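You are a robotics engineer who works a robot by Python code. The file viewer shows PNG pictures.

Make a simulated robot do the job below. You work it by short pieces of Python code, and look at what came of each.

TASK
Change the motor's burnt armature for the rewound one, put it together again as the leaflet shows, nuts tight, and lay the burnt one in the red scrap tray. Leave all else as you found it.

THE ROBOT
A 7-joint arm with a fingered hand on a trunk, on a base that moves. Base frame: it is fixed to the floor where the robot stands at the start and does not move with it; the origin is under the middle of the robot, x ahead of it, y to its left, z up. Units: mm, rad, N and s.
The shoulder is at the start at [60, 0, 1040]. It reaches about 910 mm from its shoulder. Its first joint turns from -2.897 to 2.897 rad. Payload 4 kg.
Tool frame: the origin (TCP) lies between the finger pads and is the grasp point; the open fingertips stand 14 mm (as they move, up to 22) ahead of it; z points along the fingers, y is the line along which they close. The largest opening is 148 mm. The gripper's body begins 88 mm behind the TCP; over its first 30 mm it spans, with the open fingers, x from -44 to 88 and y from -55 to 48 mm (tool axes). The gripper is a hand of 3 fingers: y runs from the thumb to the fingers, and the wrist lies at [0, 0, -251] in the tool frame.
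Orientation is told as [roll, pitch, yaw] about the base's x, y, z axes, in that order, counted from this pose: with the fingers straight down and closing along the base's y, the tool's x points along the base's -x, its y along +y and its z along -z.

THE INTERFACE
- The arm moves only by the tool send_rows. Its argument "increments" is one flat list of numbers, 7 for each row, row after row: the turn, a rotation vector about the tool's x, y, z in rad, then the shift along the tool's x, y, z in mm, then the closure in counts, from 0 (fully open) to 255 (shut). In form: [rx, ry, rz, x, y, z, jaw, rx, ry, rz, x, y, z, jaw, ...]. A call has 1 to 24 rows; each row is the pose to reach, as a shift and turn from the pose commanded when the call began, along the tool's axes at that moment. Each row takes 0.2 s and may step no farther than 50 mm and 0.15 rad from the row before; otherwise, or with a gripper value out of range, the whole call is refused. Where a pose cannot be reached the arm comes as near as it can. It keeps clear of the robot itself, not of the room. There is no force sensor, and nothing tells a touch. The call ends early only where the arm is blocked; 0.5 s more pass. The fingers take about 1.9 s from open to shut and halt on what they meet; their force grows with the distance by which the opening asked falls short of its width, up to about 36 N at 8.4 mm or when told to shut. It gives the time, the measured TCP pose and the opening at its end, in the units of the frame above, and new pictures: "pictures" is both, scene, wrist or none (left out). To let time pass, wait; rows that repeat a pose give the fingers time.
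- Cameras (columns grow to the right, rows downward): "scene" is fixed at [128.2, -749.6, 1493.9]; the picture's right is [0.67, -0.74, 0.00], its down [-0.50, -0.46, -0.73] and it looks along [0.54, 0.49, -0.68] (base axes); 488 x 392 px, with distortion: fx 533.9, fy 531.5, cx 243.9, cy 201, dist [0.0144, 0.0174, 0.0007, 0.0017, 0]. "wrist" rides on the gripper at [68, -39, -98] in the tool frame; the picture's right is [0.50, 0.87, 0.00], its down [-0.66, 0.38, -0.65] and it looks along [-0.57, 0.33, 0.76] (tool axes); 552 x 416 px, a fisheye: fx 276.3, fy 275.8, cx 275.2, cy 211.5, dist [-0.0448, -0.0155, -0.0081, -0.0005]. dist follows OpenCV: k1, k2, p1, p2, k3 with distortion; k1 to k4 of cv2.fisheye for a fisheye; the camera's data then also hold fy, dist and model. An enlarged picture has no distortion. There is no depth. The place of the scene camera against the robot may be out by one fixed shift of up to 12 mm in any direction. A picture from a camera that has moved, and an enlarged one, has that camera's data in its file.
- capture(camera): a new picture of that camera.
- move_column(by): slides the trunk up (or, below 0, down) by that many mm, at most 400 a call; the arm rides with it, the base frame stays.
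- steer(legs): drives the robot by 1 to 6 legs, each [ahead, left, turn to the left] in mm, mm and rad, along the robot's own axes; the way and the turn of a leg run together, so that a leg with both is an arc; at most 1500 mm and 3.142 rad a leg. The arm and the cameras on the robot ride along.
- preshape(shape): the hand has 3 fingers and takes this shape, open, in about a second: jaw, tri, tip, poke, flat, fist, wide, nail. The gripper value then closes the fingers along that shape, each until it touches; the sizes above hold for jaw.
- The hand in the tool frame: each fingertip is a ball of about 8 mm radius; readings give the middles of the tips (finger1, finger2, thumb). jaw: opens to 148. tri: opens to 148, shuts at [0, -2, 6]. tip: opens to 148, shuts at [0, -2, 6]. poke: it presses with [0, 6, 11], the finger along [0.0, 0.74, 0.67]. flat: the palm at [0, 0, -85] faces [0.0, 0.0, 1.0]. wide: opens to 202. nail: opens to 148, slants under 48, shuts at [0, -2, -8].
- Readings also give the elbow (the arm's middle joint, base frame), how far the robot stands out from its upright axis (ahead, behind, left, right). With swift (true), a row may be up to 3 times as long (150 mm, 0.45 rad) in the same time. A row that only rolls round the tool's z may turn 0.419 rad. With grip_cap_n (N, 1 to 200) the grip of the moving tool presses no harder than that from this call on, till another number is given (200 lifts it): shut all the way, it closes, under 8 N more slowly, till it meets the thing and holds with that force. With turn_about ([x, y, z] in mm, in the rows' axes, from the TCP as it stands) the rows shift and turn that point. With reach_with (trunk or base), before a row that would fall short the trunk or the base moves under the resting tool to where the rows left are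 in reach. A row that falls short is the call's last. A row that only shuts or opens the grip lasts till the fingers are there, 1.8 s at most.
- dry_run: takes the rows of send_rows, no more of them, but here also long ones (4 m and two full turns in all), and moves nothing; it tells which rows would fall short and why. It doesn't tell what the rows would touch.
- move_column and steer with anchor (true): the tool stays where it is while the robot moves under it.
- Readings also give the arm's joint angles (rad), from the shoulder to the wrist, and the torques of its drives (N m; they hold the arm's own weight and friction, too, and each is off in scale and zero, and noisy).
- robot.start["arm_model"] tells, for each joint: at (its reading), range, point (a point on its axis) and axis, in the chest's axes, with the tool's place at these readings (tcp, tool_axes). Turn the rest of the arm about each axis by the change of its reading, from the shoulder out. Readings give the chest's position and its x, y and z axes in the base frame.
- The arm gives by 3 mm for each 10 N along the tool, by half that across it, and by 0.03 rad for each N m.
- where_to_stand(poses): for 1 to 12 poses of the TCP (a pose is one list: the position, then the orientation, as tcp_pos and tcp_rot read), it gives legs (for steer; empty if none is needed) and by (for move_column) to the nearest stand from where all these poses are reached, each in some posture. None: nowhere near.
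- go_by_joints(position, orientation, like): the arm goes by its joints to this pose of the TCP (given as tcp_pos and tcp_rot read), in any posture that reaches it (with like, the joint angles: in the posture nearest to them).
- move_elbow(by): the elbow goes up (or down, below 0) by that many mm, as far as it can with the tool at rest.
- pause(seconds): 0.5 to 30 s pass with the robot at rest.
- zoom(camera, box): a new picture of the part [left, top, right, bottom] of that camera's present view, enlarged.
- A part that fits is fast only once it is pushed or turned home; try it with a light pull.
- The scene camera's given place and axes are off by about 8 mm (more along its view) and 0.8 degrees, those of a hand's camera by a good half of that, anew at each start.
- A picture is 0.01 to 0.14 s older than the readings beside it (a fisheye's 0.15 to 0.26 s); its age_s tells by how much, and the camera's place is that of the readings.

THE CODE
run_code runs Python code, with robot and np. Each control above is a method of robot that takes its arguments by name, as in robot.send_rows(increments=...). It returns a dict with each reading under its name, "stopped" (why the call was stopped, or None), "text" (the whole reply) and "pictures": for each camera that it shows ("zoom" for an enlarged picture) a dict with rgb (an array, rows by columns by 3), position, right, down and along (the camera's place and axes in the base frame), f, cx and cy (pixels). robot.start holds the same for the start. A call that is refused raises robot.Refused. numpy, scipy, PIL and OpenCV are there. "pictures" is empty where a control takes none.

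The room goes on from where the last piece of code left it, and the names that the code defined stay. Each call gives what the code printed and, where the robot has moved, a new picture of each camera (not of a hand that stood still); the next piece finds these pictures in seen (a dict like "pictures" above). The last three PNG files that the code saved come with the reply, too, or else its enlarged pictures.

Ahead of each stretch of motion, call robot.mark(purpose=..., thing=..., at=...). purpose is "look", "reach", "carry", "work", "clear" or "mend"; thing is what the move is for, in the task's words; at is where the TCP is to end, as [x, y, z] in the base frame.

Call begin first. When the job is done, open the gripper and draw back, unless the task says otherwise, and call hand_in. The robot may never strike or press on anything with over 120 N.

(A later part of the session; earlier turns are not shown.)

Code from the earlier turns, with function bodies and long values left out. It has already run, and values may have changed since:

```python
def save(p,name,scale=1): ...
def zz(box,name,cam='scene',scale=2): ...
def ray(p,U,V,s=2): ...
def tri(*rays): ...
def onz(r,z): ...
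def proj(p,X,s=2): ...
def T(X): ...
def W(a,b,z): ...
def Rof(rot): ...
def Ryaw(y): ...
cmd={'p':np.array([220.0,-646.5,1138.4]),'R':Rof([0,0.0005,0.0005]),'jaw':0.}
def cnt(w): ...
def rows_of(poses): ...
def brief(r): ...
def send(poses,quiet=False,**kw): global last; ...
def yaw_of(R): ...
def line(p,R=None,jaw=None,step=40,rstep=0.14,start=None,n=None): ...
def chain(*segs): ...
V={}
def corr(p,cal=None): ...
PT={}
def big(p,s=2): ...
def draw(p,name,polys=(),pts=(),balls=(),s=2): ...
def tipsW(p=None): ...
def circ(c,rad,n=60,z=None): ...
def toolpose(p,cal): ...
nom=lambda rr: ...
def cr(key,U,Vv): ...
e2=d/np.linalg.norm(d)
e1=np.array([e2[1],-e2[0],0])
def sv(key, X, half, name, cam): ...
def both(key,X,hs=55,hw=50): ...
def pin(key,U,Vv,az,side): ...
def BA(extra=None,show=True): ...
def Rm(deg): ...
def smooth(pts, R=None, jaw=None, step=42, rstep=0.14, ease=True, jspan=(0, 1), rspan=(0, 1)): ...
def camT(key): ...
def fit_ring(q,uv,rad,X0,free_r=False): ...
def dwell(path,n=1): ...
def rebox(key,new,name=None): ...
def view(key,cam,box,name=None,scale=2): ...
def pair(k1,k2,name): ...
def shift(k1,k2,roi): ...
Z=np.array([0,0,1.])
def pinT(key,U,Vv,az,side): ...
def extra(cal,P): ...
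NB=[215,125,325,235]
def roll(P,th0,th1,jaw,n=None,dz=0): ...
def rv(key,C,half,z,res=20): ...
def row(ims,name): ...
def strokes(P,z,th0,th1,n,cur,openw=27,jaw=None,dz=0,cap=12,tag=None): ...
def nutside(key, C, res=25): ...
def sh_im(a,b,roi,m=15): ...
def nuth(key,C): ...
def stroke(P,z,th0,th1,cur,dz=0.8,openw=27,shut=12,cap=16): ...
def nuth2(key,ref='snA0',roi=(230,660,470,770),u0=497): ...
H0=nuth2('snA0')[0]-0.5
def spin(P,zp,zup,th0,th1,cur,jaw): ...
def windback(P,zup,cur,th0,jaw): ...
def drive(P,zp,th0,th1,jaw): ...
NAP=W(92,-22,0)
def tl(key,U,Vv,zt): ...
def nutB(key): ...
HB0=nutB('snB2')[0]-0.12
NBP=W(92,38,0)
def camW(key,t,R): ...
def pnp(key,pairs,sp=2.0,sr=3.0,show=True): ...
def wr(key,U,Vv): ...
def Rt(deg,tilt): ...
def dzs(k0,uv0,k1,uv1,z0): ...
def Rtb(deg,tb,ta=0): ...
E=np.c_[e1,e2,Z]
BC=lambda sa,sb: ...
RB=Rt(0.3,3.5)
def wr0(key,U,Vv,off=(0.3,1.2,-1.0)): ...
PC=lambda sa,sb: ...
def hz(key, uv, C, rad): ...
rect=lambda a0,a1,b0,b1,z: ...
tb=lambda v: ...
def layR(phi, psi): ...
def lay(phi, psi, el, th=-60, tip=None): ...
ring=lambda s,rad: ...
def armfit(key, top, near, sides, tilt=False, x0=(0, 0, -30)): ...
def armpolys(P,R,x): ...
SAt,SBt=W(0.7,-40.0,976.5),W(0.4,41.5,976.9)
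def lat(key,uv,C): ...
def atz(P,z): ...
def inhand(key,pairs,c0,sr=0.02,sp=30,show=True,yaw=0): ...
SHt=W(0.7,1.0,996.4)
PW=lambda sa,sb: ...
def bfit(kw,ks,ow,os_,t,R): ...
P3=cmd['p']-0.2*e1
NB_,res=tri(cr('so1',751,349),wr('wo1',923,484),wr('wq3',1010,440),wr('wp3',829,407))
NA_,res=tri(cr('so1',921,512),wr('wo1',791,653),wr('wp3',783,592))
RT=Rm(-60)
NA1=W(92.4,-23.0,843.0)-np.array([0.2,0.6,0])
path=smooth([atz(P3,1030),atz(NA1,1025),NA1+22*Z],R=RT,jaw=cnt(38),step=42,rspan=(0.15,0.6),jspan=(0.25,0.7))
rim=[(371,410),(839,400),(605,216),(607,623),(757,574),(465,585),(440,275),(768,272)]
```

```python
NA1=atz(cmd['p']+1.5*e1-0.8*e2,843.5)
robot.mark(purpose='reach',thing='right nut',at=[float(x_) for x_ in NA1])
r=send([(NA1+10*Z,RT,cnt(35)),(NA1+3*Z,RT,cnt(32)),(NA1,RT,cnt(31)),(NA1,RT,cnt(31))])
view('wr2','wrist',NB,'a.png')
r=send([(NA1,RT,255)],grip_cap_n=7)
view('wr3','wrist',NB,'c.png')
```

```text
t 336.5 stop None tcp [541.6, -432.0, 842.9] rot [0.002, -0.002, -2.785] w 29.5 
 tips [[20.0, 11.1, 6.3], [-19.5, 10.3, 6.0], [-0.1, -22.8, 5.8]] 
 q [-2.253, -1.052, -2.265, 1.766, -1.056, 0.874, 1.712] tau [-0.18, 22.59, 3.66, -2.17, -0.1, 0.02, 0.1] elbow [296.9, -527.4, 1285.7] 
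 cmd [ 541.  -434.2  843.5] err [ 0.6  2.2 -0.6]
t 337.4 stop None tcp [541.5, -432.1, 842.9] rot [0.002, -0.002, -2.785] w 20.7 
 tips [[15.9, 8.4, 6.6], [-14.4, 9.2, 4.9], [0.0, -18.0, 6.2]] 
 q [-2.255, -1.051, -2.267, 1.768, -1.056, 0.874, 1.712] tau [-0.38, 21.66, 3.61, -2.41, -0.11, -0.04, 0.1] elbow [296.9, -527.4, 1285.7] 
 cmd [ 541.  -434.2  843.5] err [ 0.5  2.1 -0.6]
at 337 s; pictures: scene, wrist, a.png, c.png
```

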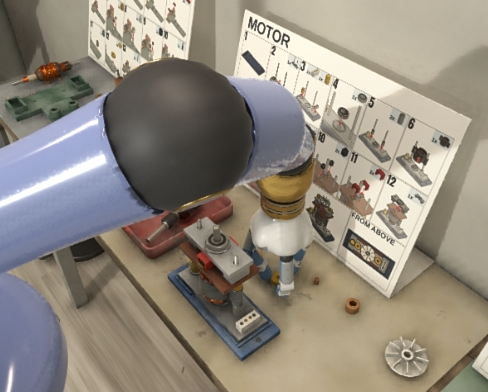

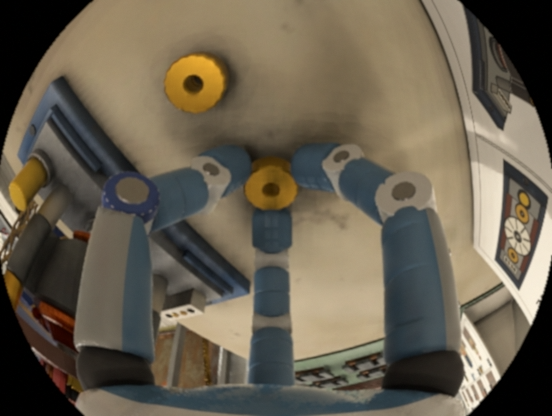

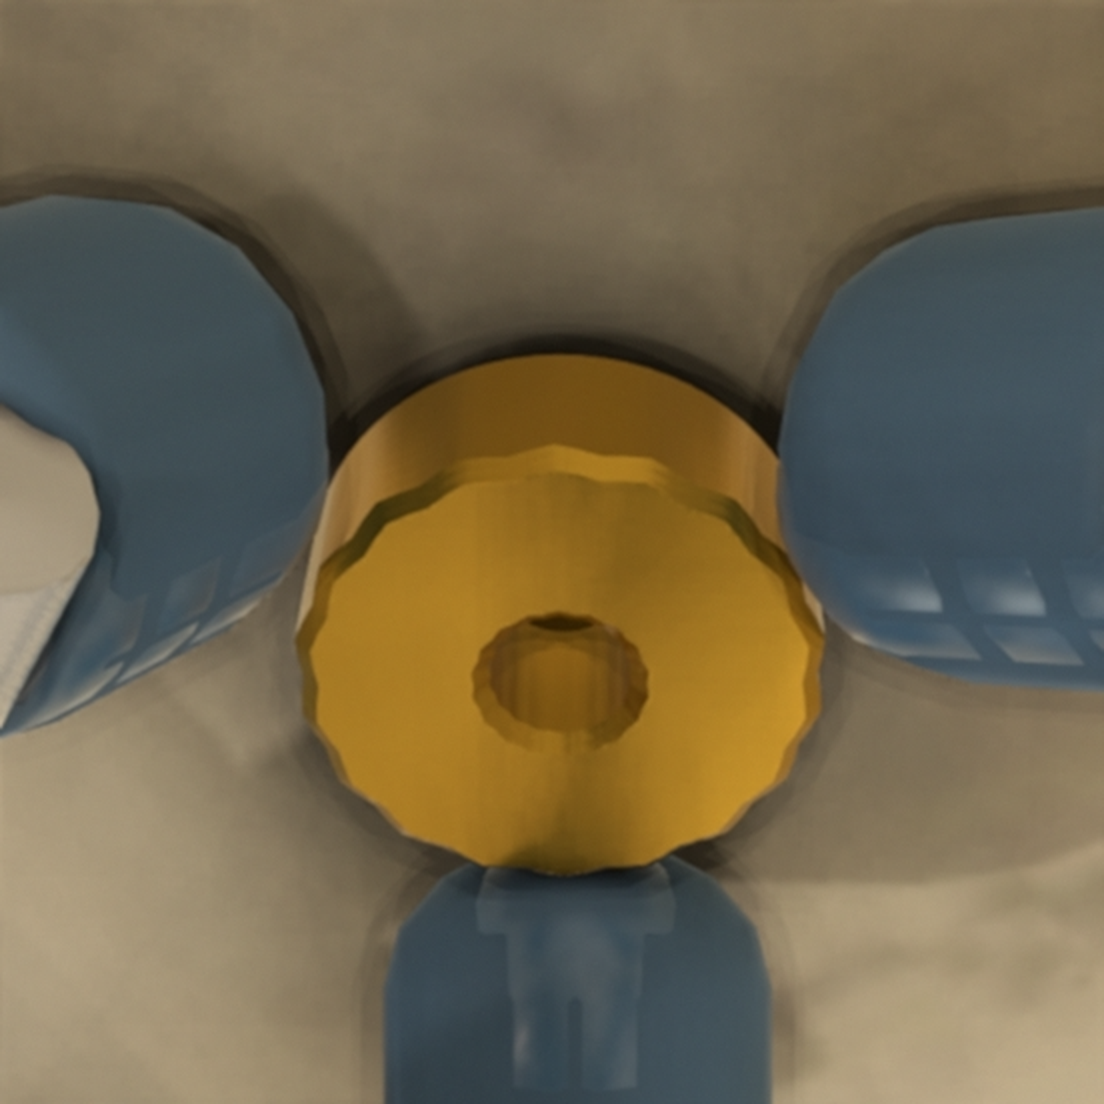

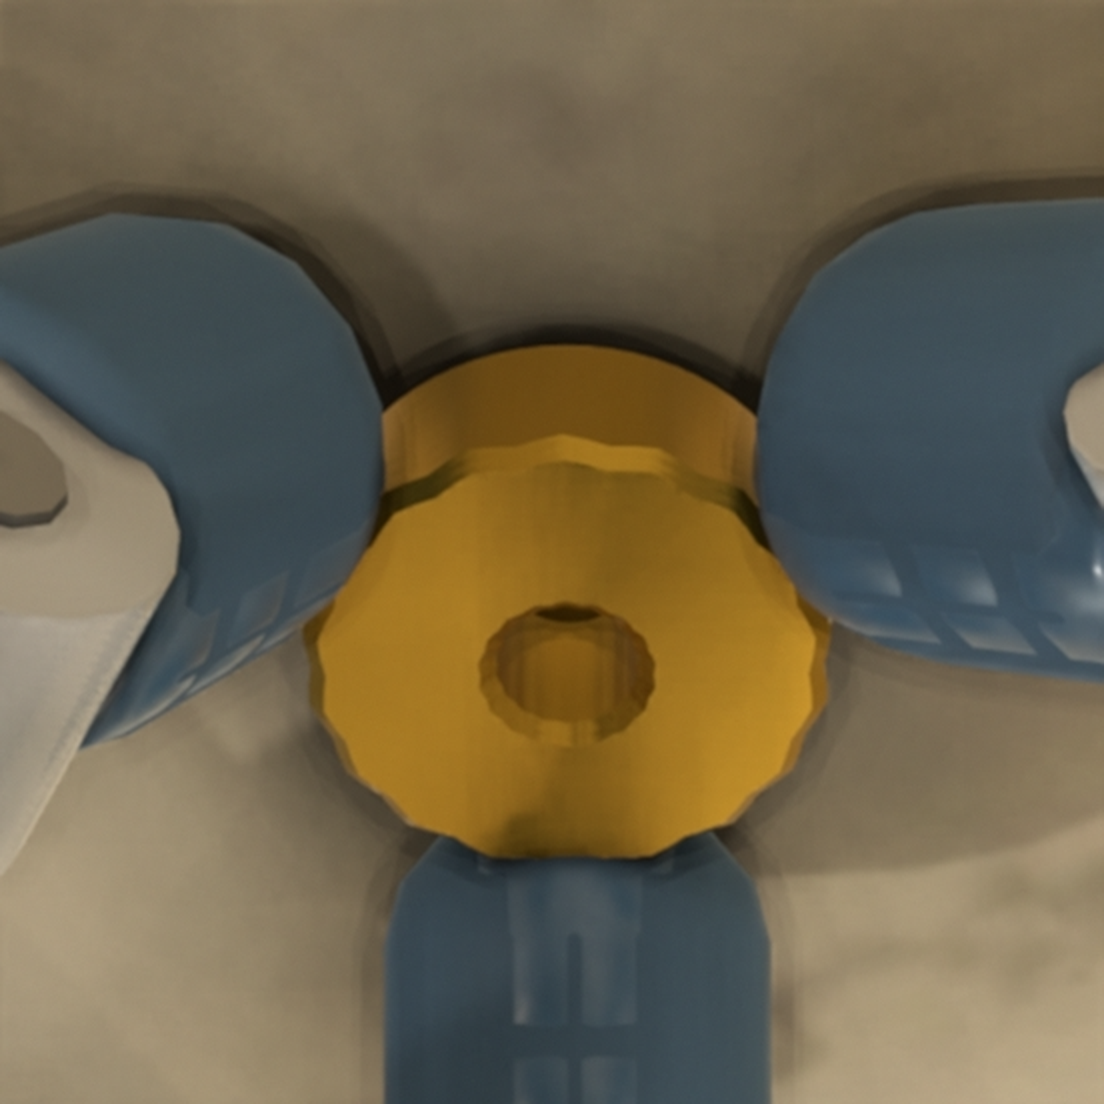

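```python
rim2=[(296,642),(825,632),(556,444),(563,877),(735,833),(403,833),(372,508),(742,500)]
print(fit_ring(camT('wr2'),rim2,12.7,np.array([0,0,0.])))
print(fit_ring(camT('wr2'),rim2,12.4,np.array([0,0,0.])))
print(tl('wr2',561,684,0),tl('wr3',567,675,0))
big(V['wn8'],2).save('b.png')
sv('sr3',W(93,-23,842),25,'a.png','scene')
```

```text
(array([-0.5,  0.6,  1.6]), array([ 0. , -0.1,  0. , -0.1,  0.2, -0. , -0. ,  0.1]))
(array([ 1. , -0.2, -0.8]), array([ 0. , -0.1,  0. , -0.1,  0.2, -0. , -0. ,  0.1]))
[ 0.   0.2 -0. ] [0.6 0.2 0. ]
at 337 s; pictures: b.png, a.png
```

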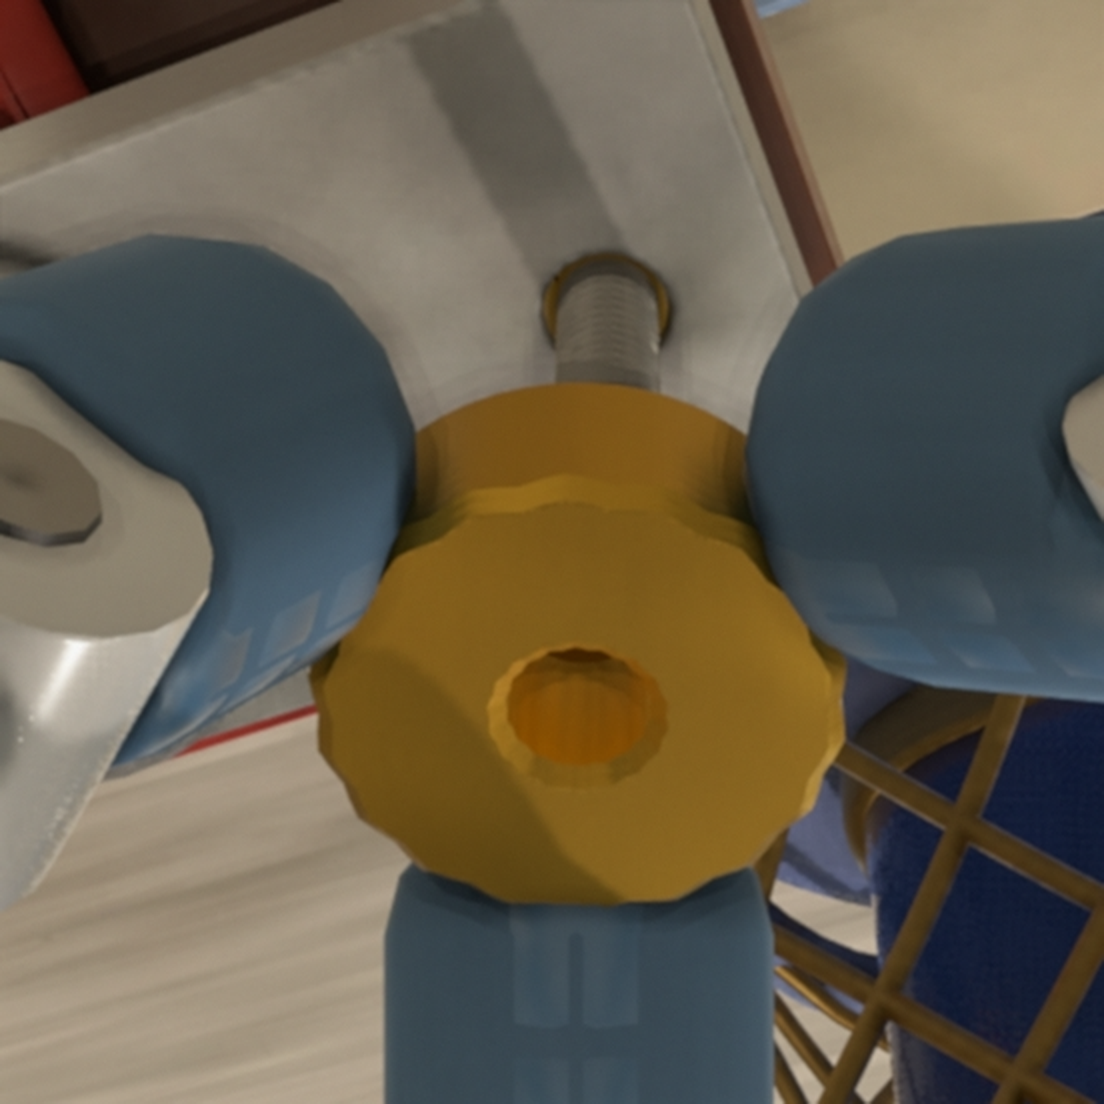

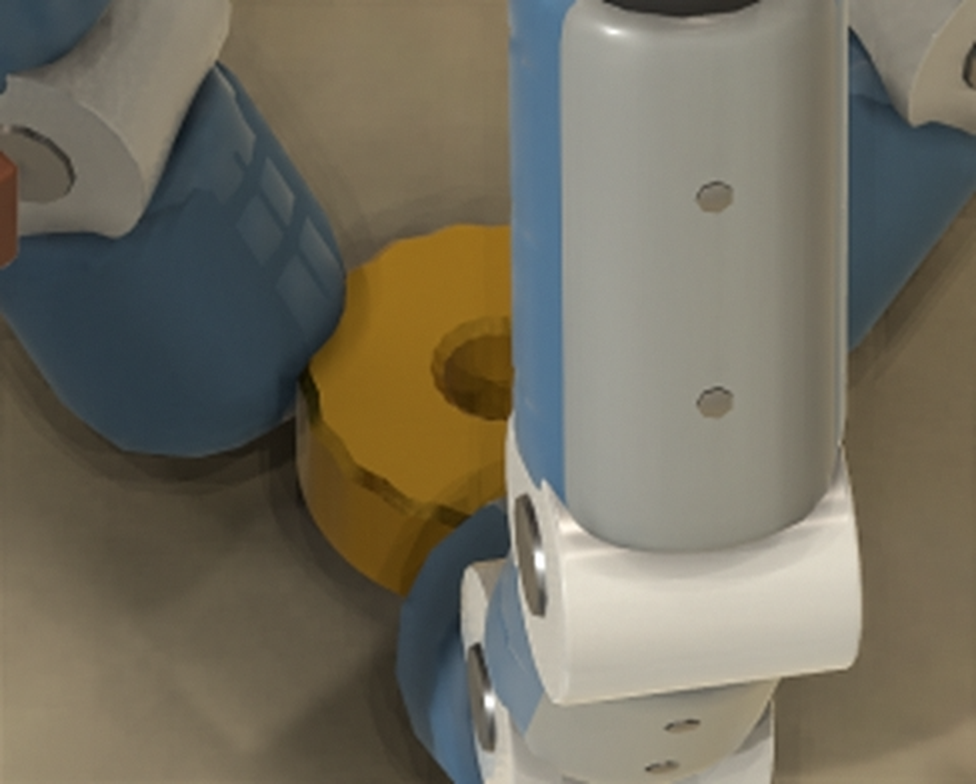

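```python
robot.mark(purpose='carry',thing='right nut',at=[float(x_) for x_ in atz(SAt,981)])
r=send([(NA1+dz*Z,RT,255) for dz in (2,6,12)])
view('wr4','wrist',NB,'b.png'); print(shift('wr3','wr4',(400,480,740,840)))
```

```text
t 338.4 stop None tcp [540.5, -433.7, 853.3] rot [0.002, -0.002, -2.785] w 20.6 
 tips [[15.9, 8.4, 6.6], [-14.4, 9.2, 4.9], [0.0, -18.0, 6.2]] 
 q [-2.239, -1.031, -2.246, 1.77, -1.038, 0.894, 1.696] tau [-0.12, 21.09, 3.98, -2.3, -0.06, 0.07, 0.02] elbow [293.4, -526.0, 1293.6] 
 cmd [ 541.  -434.2  855.5] err [-0.5  0.5 -2.2]
(7.67, 2.07, 0.941)
at 338 s; pictures: scene, wrist, b.png
```

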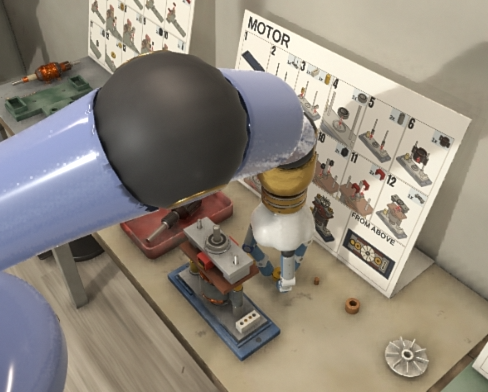

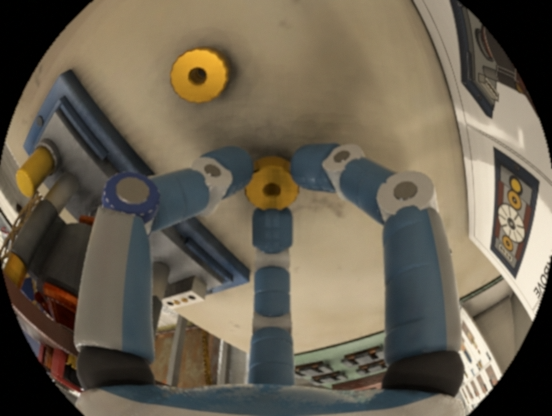

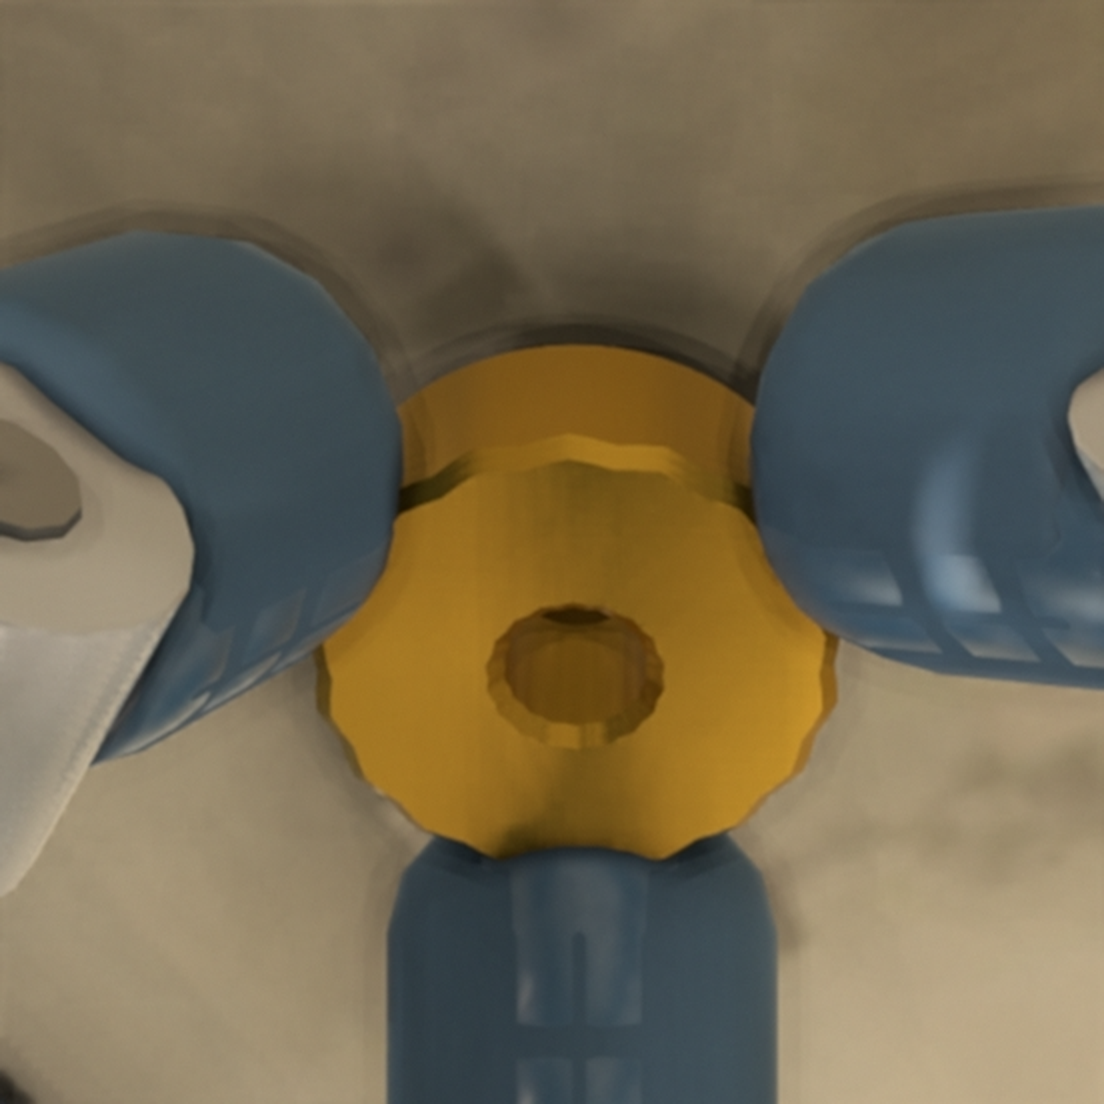

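```python
r=send([(NA1+dz*Z,RT,255) for dz in (17,24)])
view('wr5','wrist',NB,'b.png'); print([shift('wr4','wr5',roi) for roi in [(470,580,680,770),(60,440,260,640),(820,520,1060,680),(480,870,680,1050)]])
```

```text
t 339.2 stop None tcp [539.9, -433.2, 864.7] rot [0.002, 0.0, -2.785] w 20.6 
 tips [[15.9, 8.4, 6.6], [-14.4, 9.2, 4.9], [0.0, -18.0, 6.2]] 
 q [-2.227, -1.009, -2.229, 1.778, -1.019, 0.908, 1.688] tau [-0.15, 21.05, 4.04, -2.66, -0.04, 0.07, 0.03] elbow [288.0, -525.2, 1303.5] 
 cmd [ 541.  -434.2  867.5] err [-1.1  1.  -2.8]
[(0.06, 0.07, 0.994), (0.07, -0.24, 0.998), (0.19, 0.15, 0.772), (-0.33, 0.47, 0.944)]
at 339 s; pictures: scene, wrist, b.png
```

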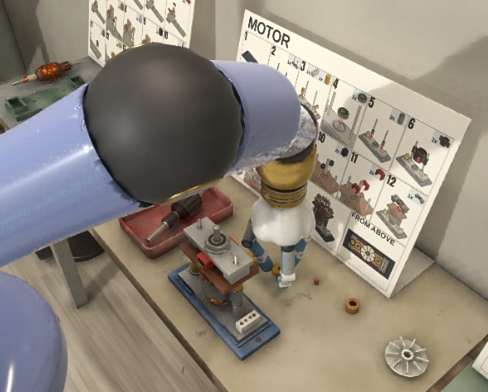

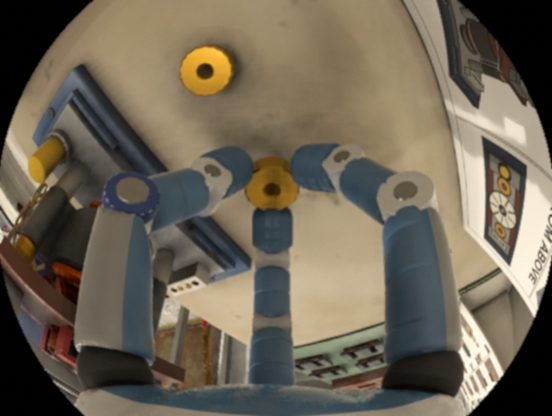

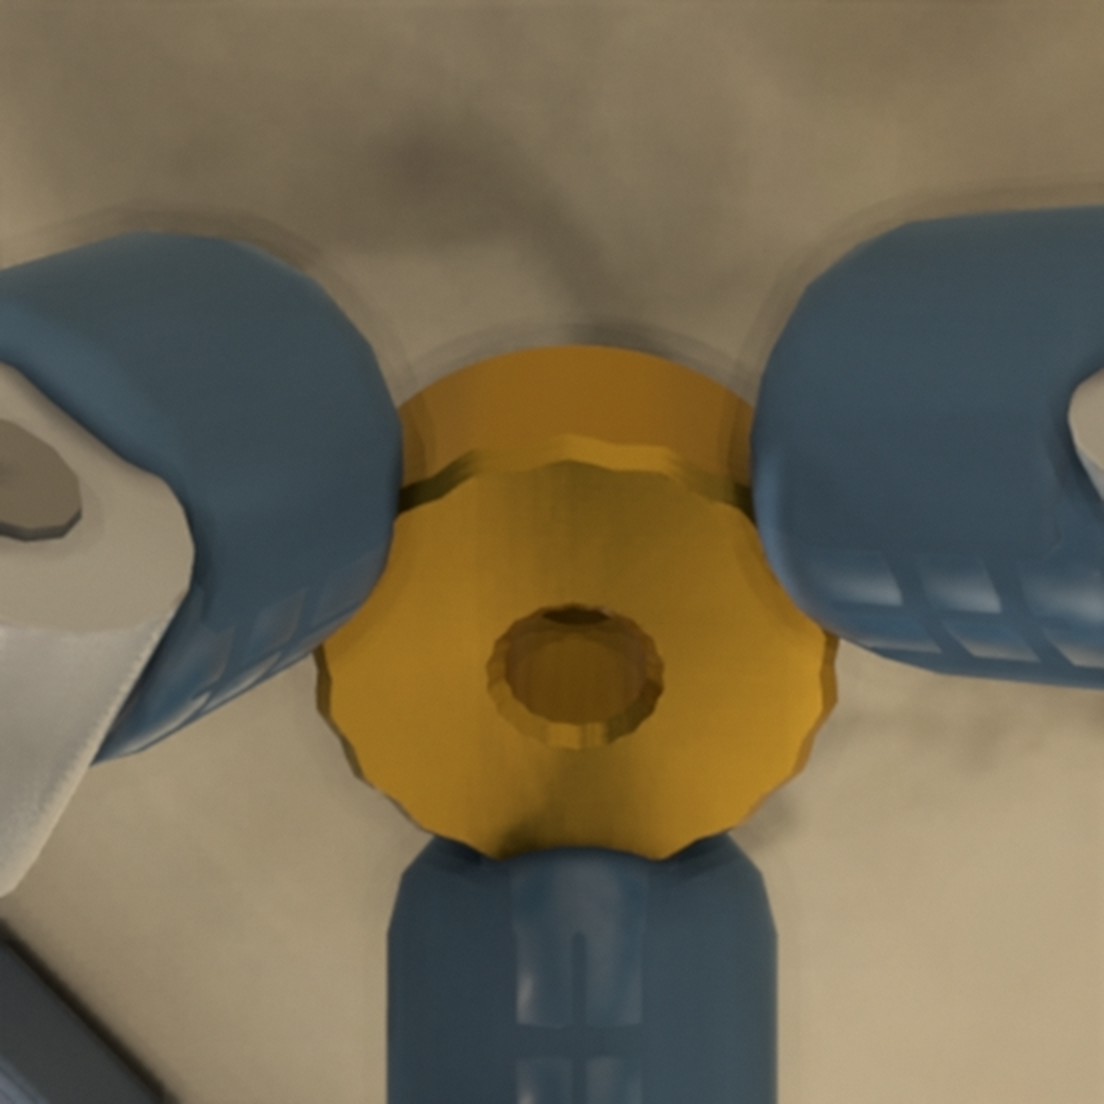

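```python
RS=Rm(-10)
nt=tl('wr5',575,677,0.3); print(nt)
PA=atz(SAt-RS@nt-np.array([0.0,1.3,0]),996)
path=smooth([atz(NA1,1012),atz(PA,1012),PA],R=RS,step=36,rspan=(0.45,0.85))
for p_,R,j in path: print(np.round(T(p_)),round(j))
r=send(dwell(path))
view('wr6','wrist',NB,'b.png'); sv('sr6',W(0.7,-40,980),26,'a.png','scene'); view('wr6f','wrist',[170,20,380,230],'c.png')
print(shift('wr5','wr6',(470,580,680,770)))
```

```text
[0.5 0.7 0.3]
[ 94. -24. 876.] 255
[ 94. -24. 893.] 255
[ 94. -24. 909.] 255
[ 94. -24. 926.] 255
[ 94. -24. 943.] 255
[ 94. -24. 960.] 255
[ 94. -24. 977.] 255
[ 93. -25. 993.] 255
[  85.  -26. 1008.] 255
[  70.  -29. 1012.] 255
[  53.  -32. 1012.] 255
[  37.  -35. 1012.] 255
[  20.  -38. 1012.] 255
[   4.  -41. 1011.] 255
[   0.  -42. 1002.] 255
[  0. -42. 996.] 255
t 342.9 stop None tcp [445.4, -434.1, 994.2] rot [0.004, -0.001, -1.914] w 19.0 
 tips [[15.9, 8.4, 6.6], [-15.4, 9.7, 5.6], [0.0, -18.0, 6.2]] 
 q [-1.751, -0.819, -1.724, 2.091, -0.934, 1.117, 0.833] tau [-0.6, 15.05, 3.81, -2.8, -0.11, -0.04, 0.09] elbow [164.2, -550.1, 1367.1] 
 cmd [ 445.8 -435.3  996. ] err [-0.4  1.2 -1.8]
(-18.12, -4.07, 0.601)
at 343 s; pictures: scene, wrist, b.png, a.png, c.png
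```

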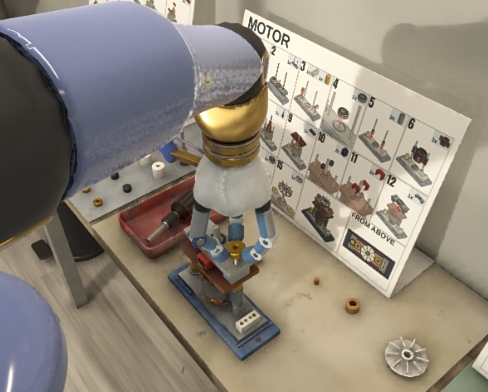

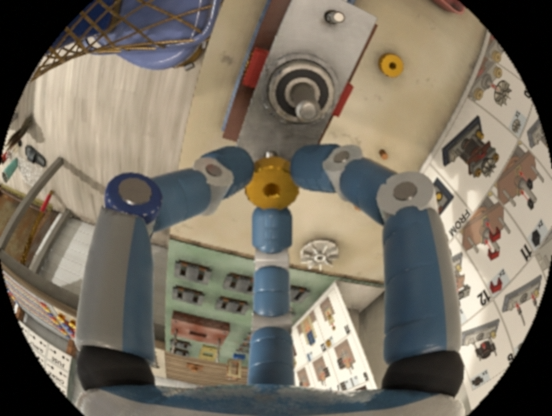

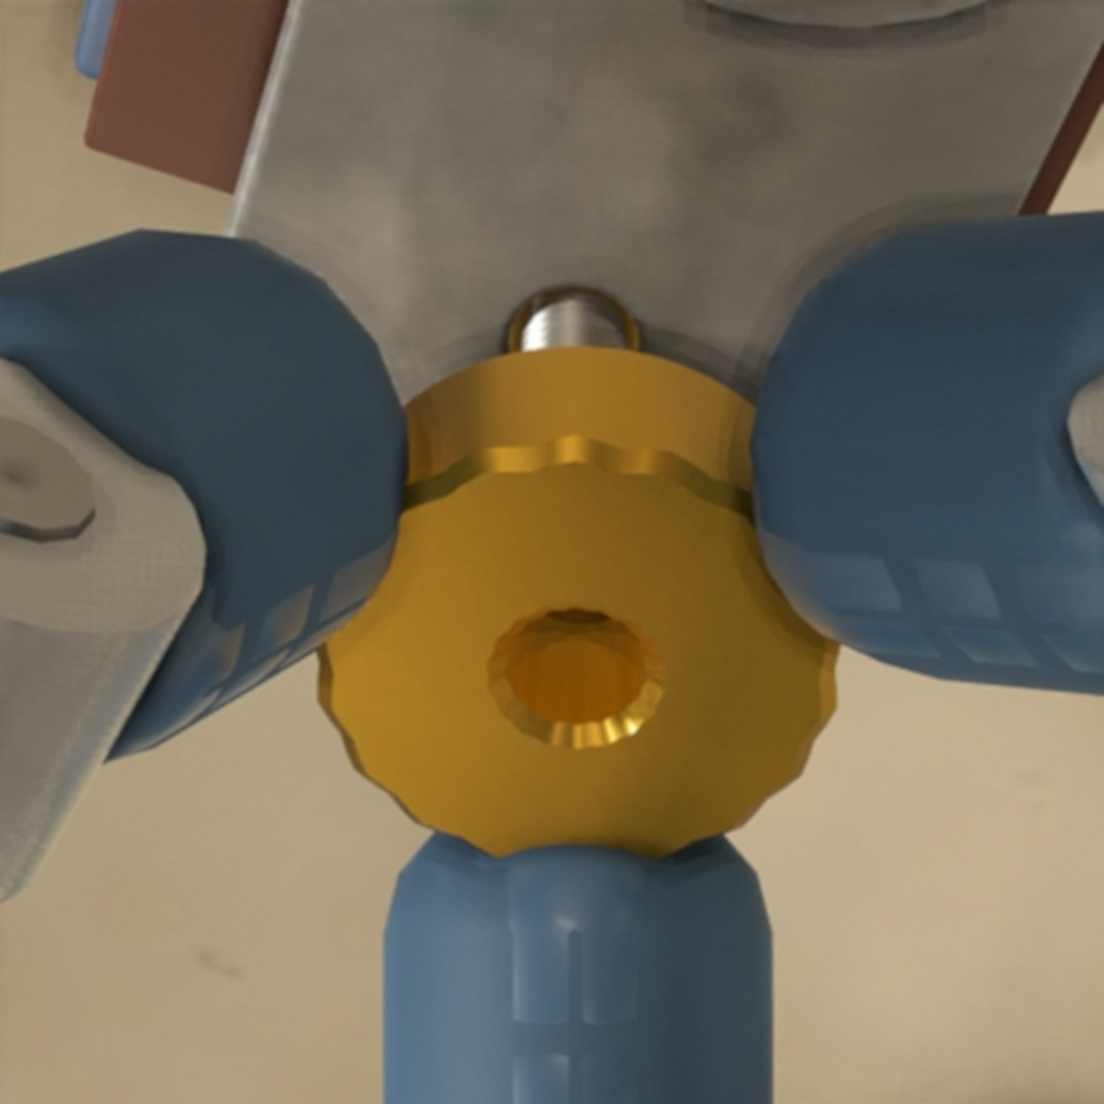

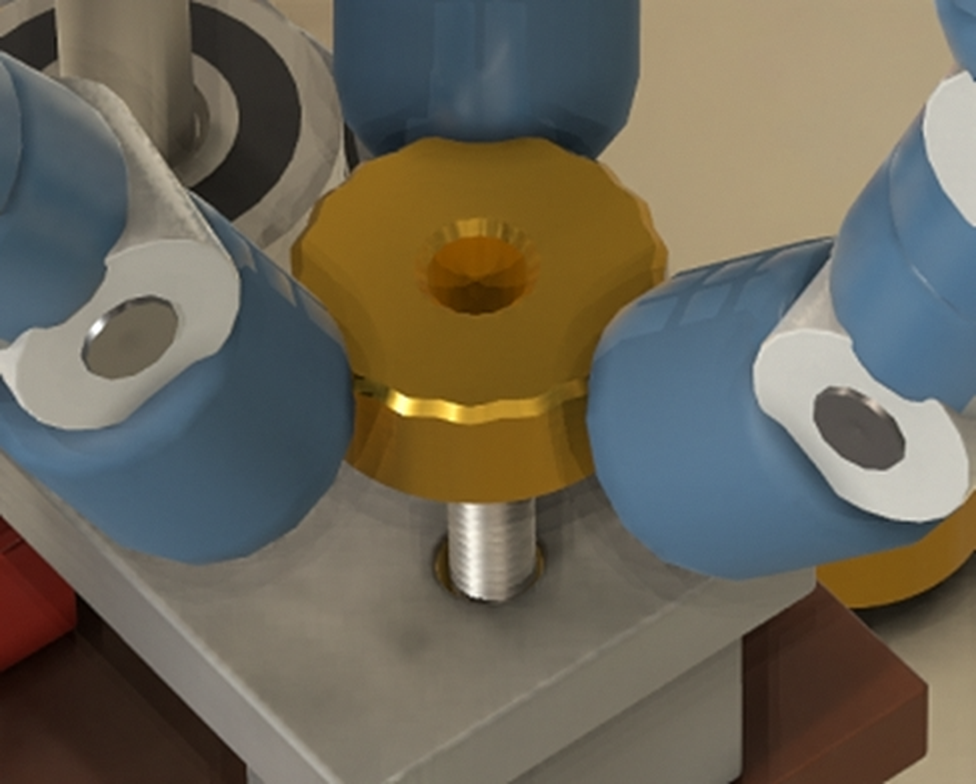

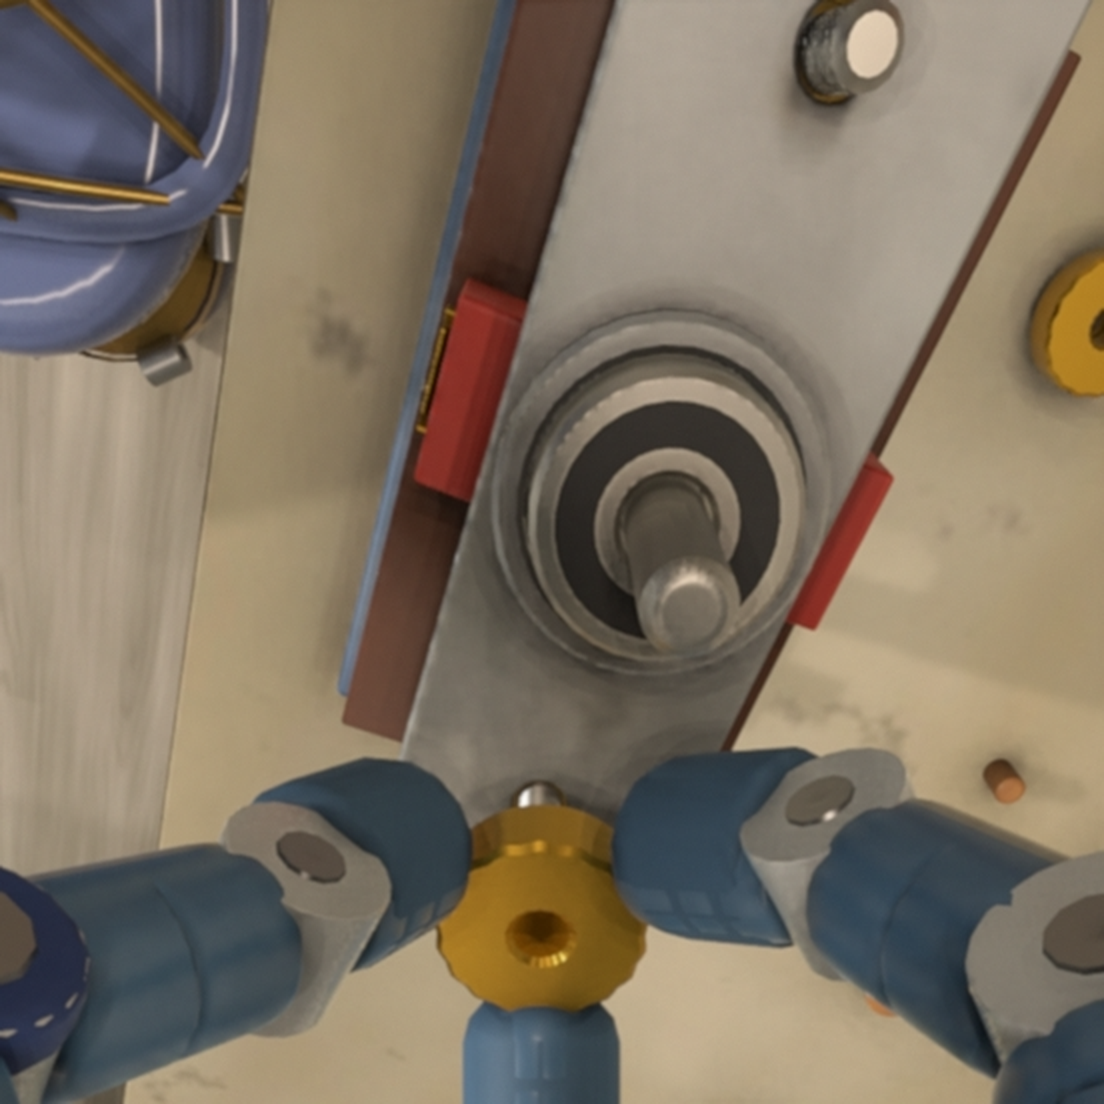

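```python
def nutoff(ks,nut_s,stud_s,kw,nut_w,stud_w,S,zn=0.3):
    l1,_,n1=lat(ks,nut_s,S); l0,_,_=lat(ks,stud_s,S)
    o,d_=cr(ks,*nut_s); n1=np.cross(d_,Z); n1/=np.linalg.norm(n1)
    Rc=V[kw]['cmdR']; zs=V[kw]['cmdp'][2]-1.5-stud_w[2]
    dn=tl(kw,*nut_w,zn)-tl(kw,stud_w[0],stud_w[1],zs); rt=np.array([0.5,0.866,0]); n2=Rc@rt
    off=np.linalg.solve(np.array([n1[:2],n2[:2]]),[l1-l0,dn@rt]); print('lateral scene %.2f wrist %.2f'%(l1-l0,dn@rt),'nut minus stud (a,b)',np.round(E.T@np.r_[off,0],2),'radial by wrist',np.round(dn@np.array([0.866,-0.5,0]),2))
    return np.r_[off,0]
off=nutoff('sr6',(479,268),(492,535),'wr6',(577,678),(572,343,962.3),SAt)
t,R=pnp('wr6f',[(SBt,(872,43)),(SHt,(688,612)),(PT['peg'],(1009,787))]); print(np.round(T(t+R@tl('wr6',577,678,0.3))-T(SAt),2))
```

```text
lateral scene -0.31 wrist 0.60 nut minus stud (a,b) [0.3 0.9 0. ] radial by wrist 0.14
wr6f true-cmd [ 0.2  1.2 -2.3] rot [-3.2 -5.5  3.4] sd [0.2 0.1 0.4] res [1.1 0.9 1.8]
[ 0.4 -0.1 16.9]
at 343 s; pictures: none, as the robot has not moved
```

```python
PA=cmd['p']-0.3*e1-0.55*e2
robot.mark(purpose='carry',thing='right nut',at=[float(x_) for x_ in atz(PA,982.5)])
r=send(dwell([(atz(PA,z),RS,255) for z in (994,991,988,985,982.6)]))
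view('wr7','wrist',NB,'b.png'); rebox('sr6','sr7','a.png')
print(shift('wr6','wr7',(400,440,740,560)))
print(H0,HB0)
```

```text
t 344.4 stop None tcp [445.7, -434.5, 983.1] rot [0.004, -0.001, -1.914] w 19.2 
 tips [[15.9, 8.4, 6.6], [-15.1, 8.7, 6.1], [0.0, -16.8, 5.3]] 
 q [-1.766, -0.831, -1.756, 2.103, -0.96, 1.091, 0.846] tau [-0.37, 15.32, 3.55, -2.8, -0.06, 0.18, 0.08] elbow [167.6, -552.8, 1361.8] 
 cmd [ 445.4 -435.8  982.6] err [0.3 1.3 0.5]
(8.52, 2.09, 0.945)
-43.38189404475121 -45.60985000487479
at 344 s; pictures: scene, wrist, b.png, a.png
```

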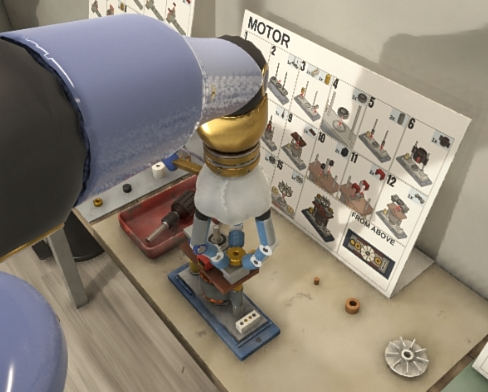

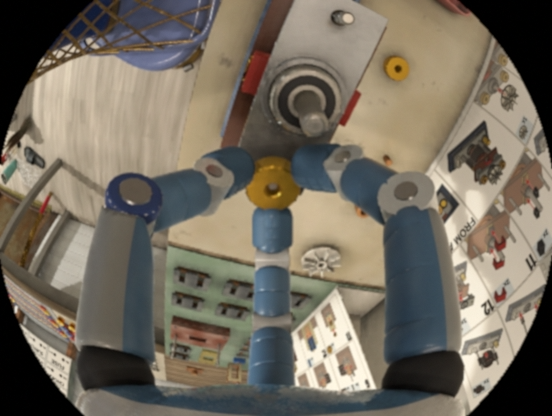

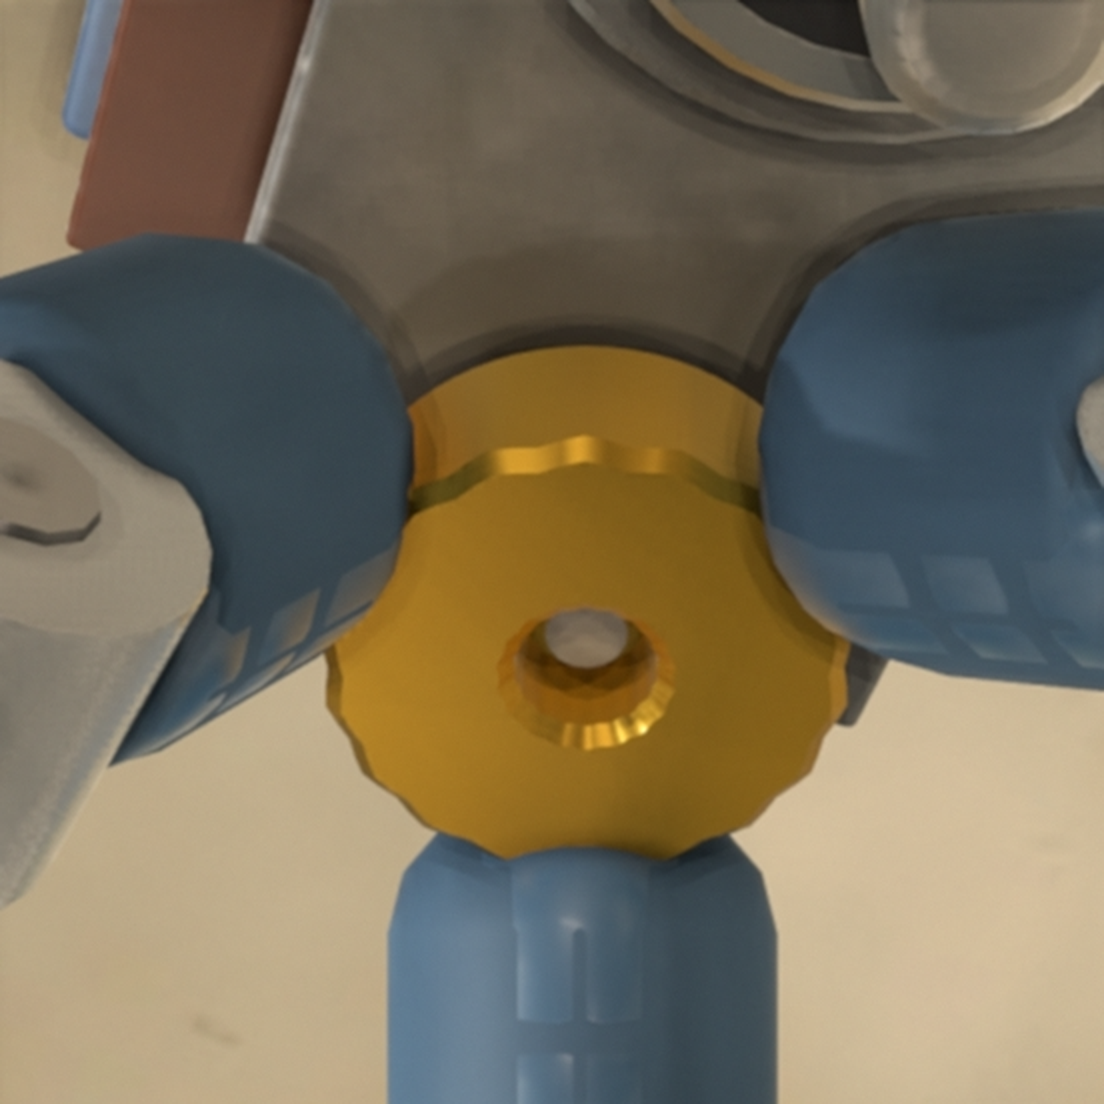

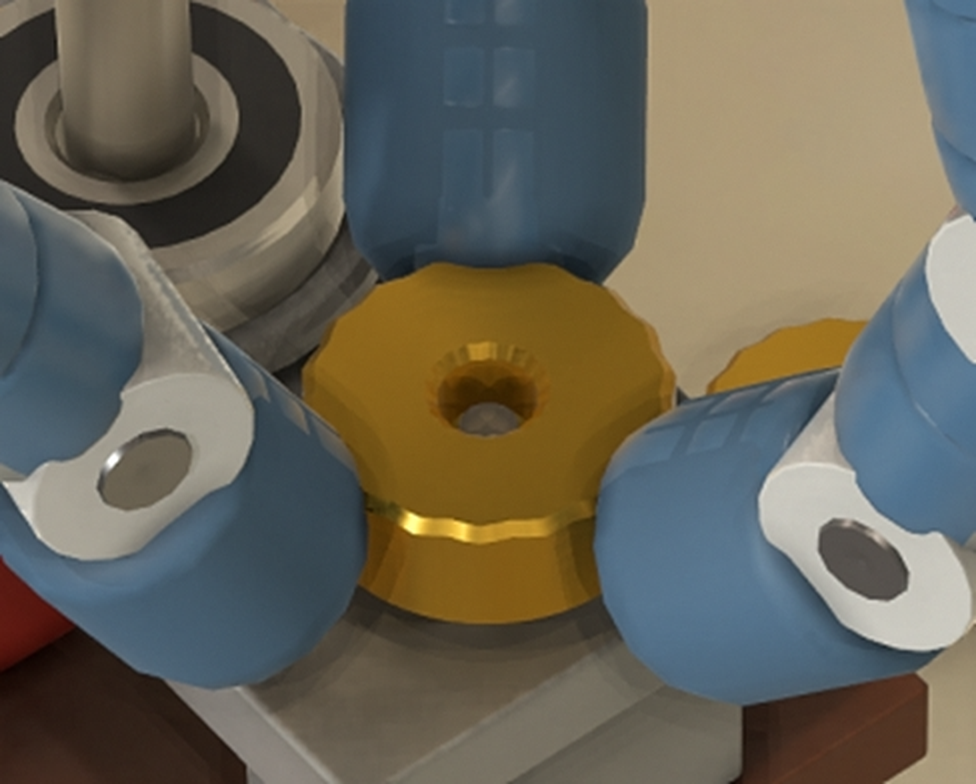

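```python
PS=atz(W(0.6,-41.7,0),0)
robot.mark(purpose='work',thing='right nut',at=[float(x_) for x_ in atz(PS,982)])
view('nA0','scene',V['snA0']['box'],'c.png'); print('height',nuth2('nA0')[0]-H0,nuth2('nA0')[1])
p=atz((PA+PS)/2,981.8)
r=send(roll(p,-10,-58,255,n=3,dz=-0.4),quiet=True)
r=send([(p,Rm(-58),cnt(28)),(atz(PS,989),Rm(-58),cnt(26)),(atz(PS,997.5),Rm(-58),cnt(18))]+roll(atz(PS,997.5),-58,115,cnt(13),n=8),grip_cap_n=20)
view('nA1','scene',V['snA0']['box'],'a.png'); print('height',nuth2('nA1')[0]-H0,nuth2('nA1')[1])
view('wr8','wrist',NB,'b.png')
```

```text
height 4.046024681835824 (-18.13, -9.46, 0.895)
t 348.7 stop None tcp [446.5, -433.0, 995.6] rot [0.005, 0.0, 0.268] w 13.5 
 tips [[11.8, 6.8, 5.9], [-12.1, 6.7, 6.2], [0.3, -14.5, 6.4]] 
 q [-1.737, -1.183, -1.484, 2.079, -1.185, 1.454, -1.169] tau [-1.07, 17.5, 4.68, -1.51, -0.14, -0.05, 0.12] elbow [171.5, -609.2, 1271.0] 
 cmd [ 446.2 -435.4  997.5] err [ 0.3  2.4 -1.9]
height 10.018971585569133 (50.0, -48.43, -0.171)
at 349 s; pictures: scene, wrist, c.png, a.png, b.png
```

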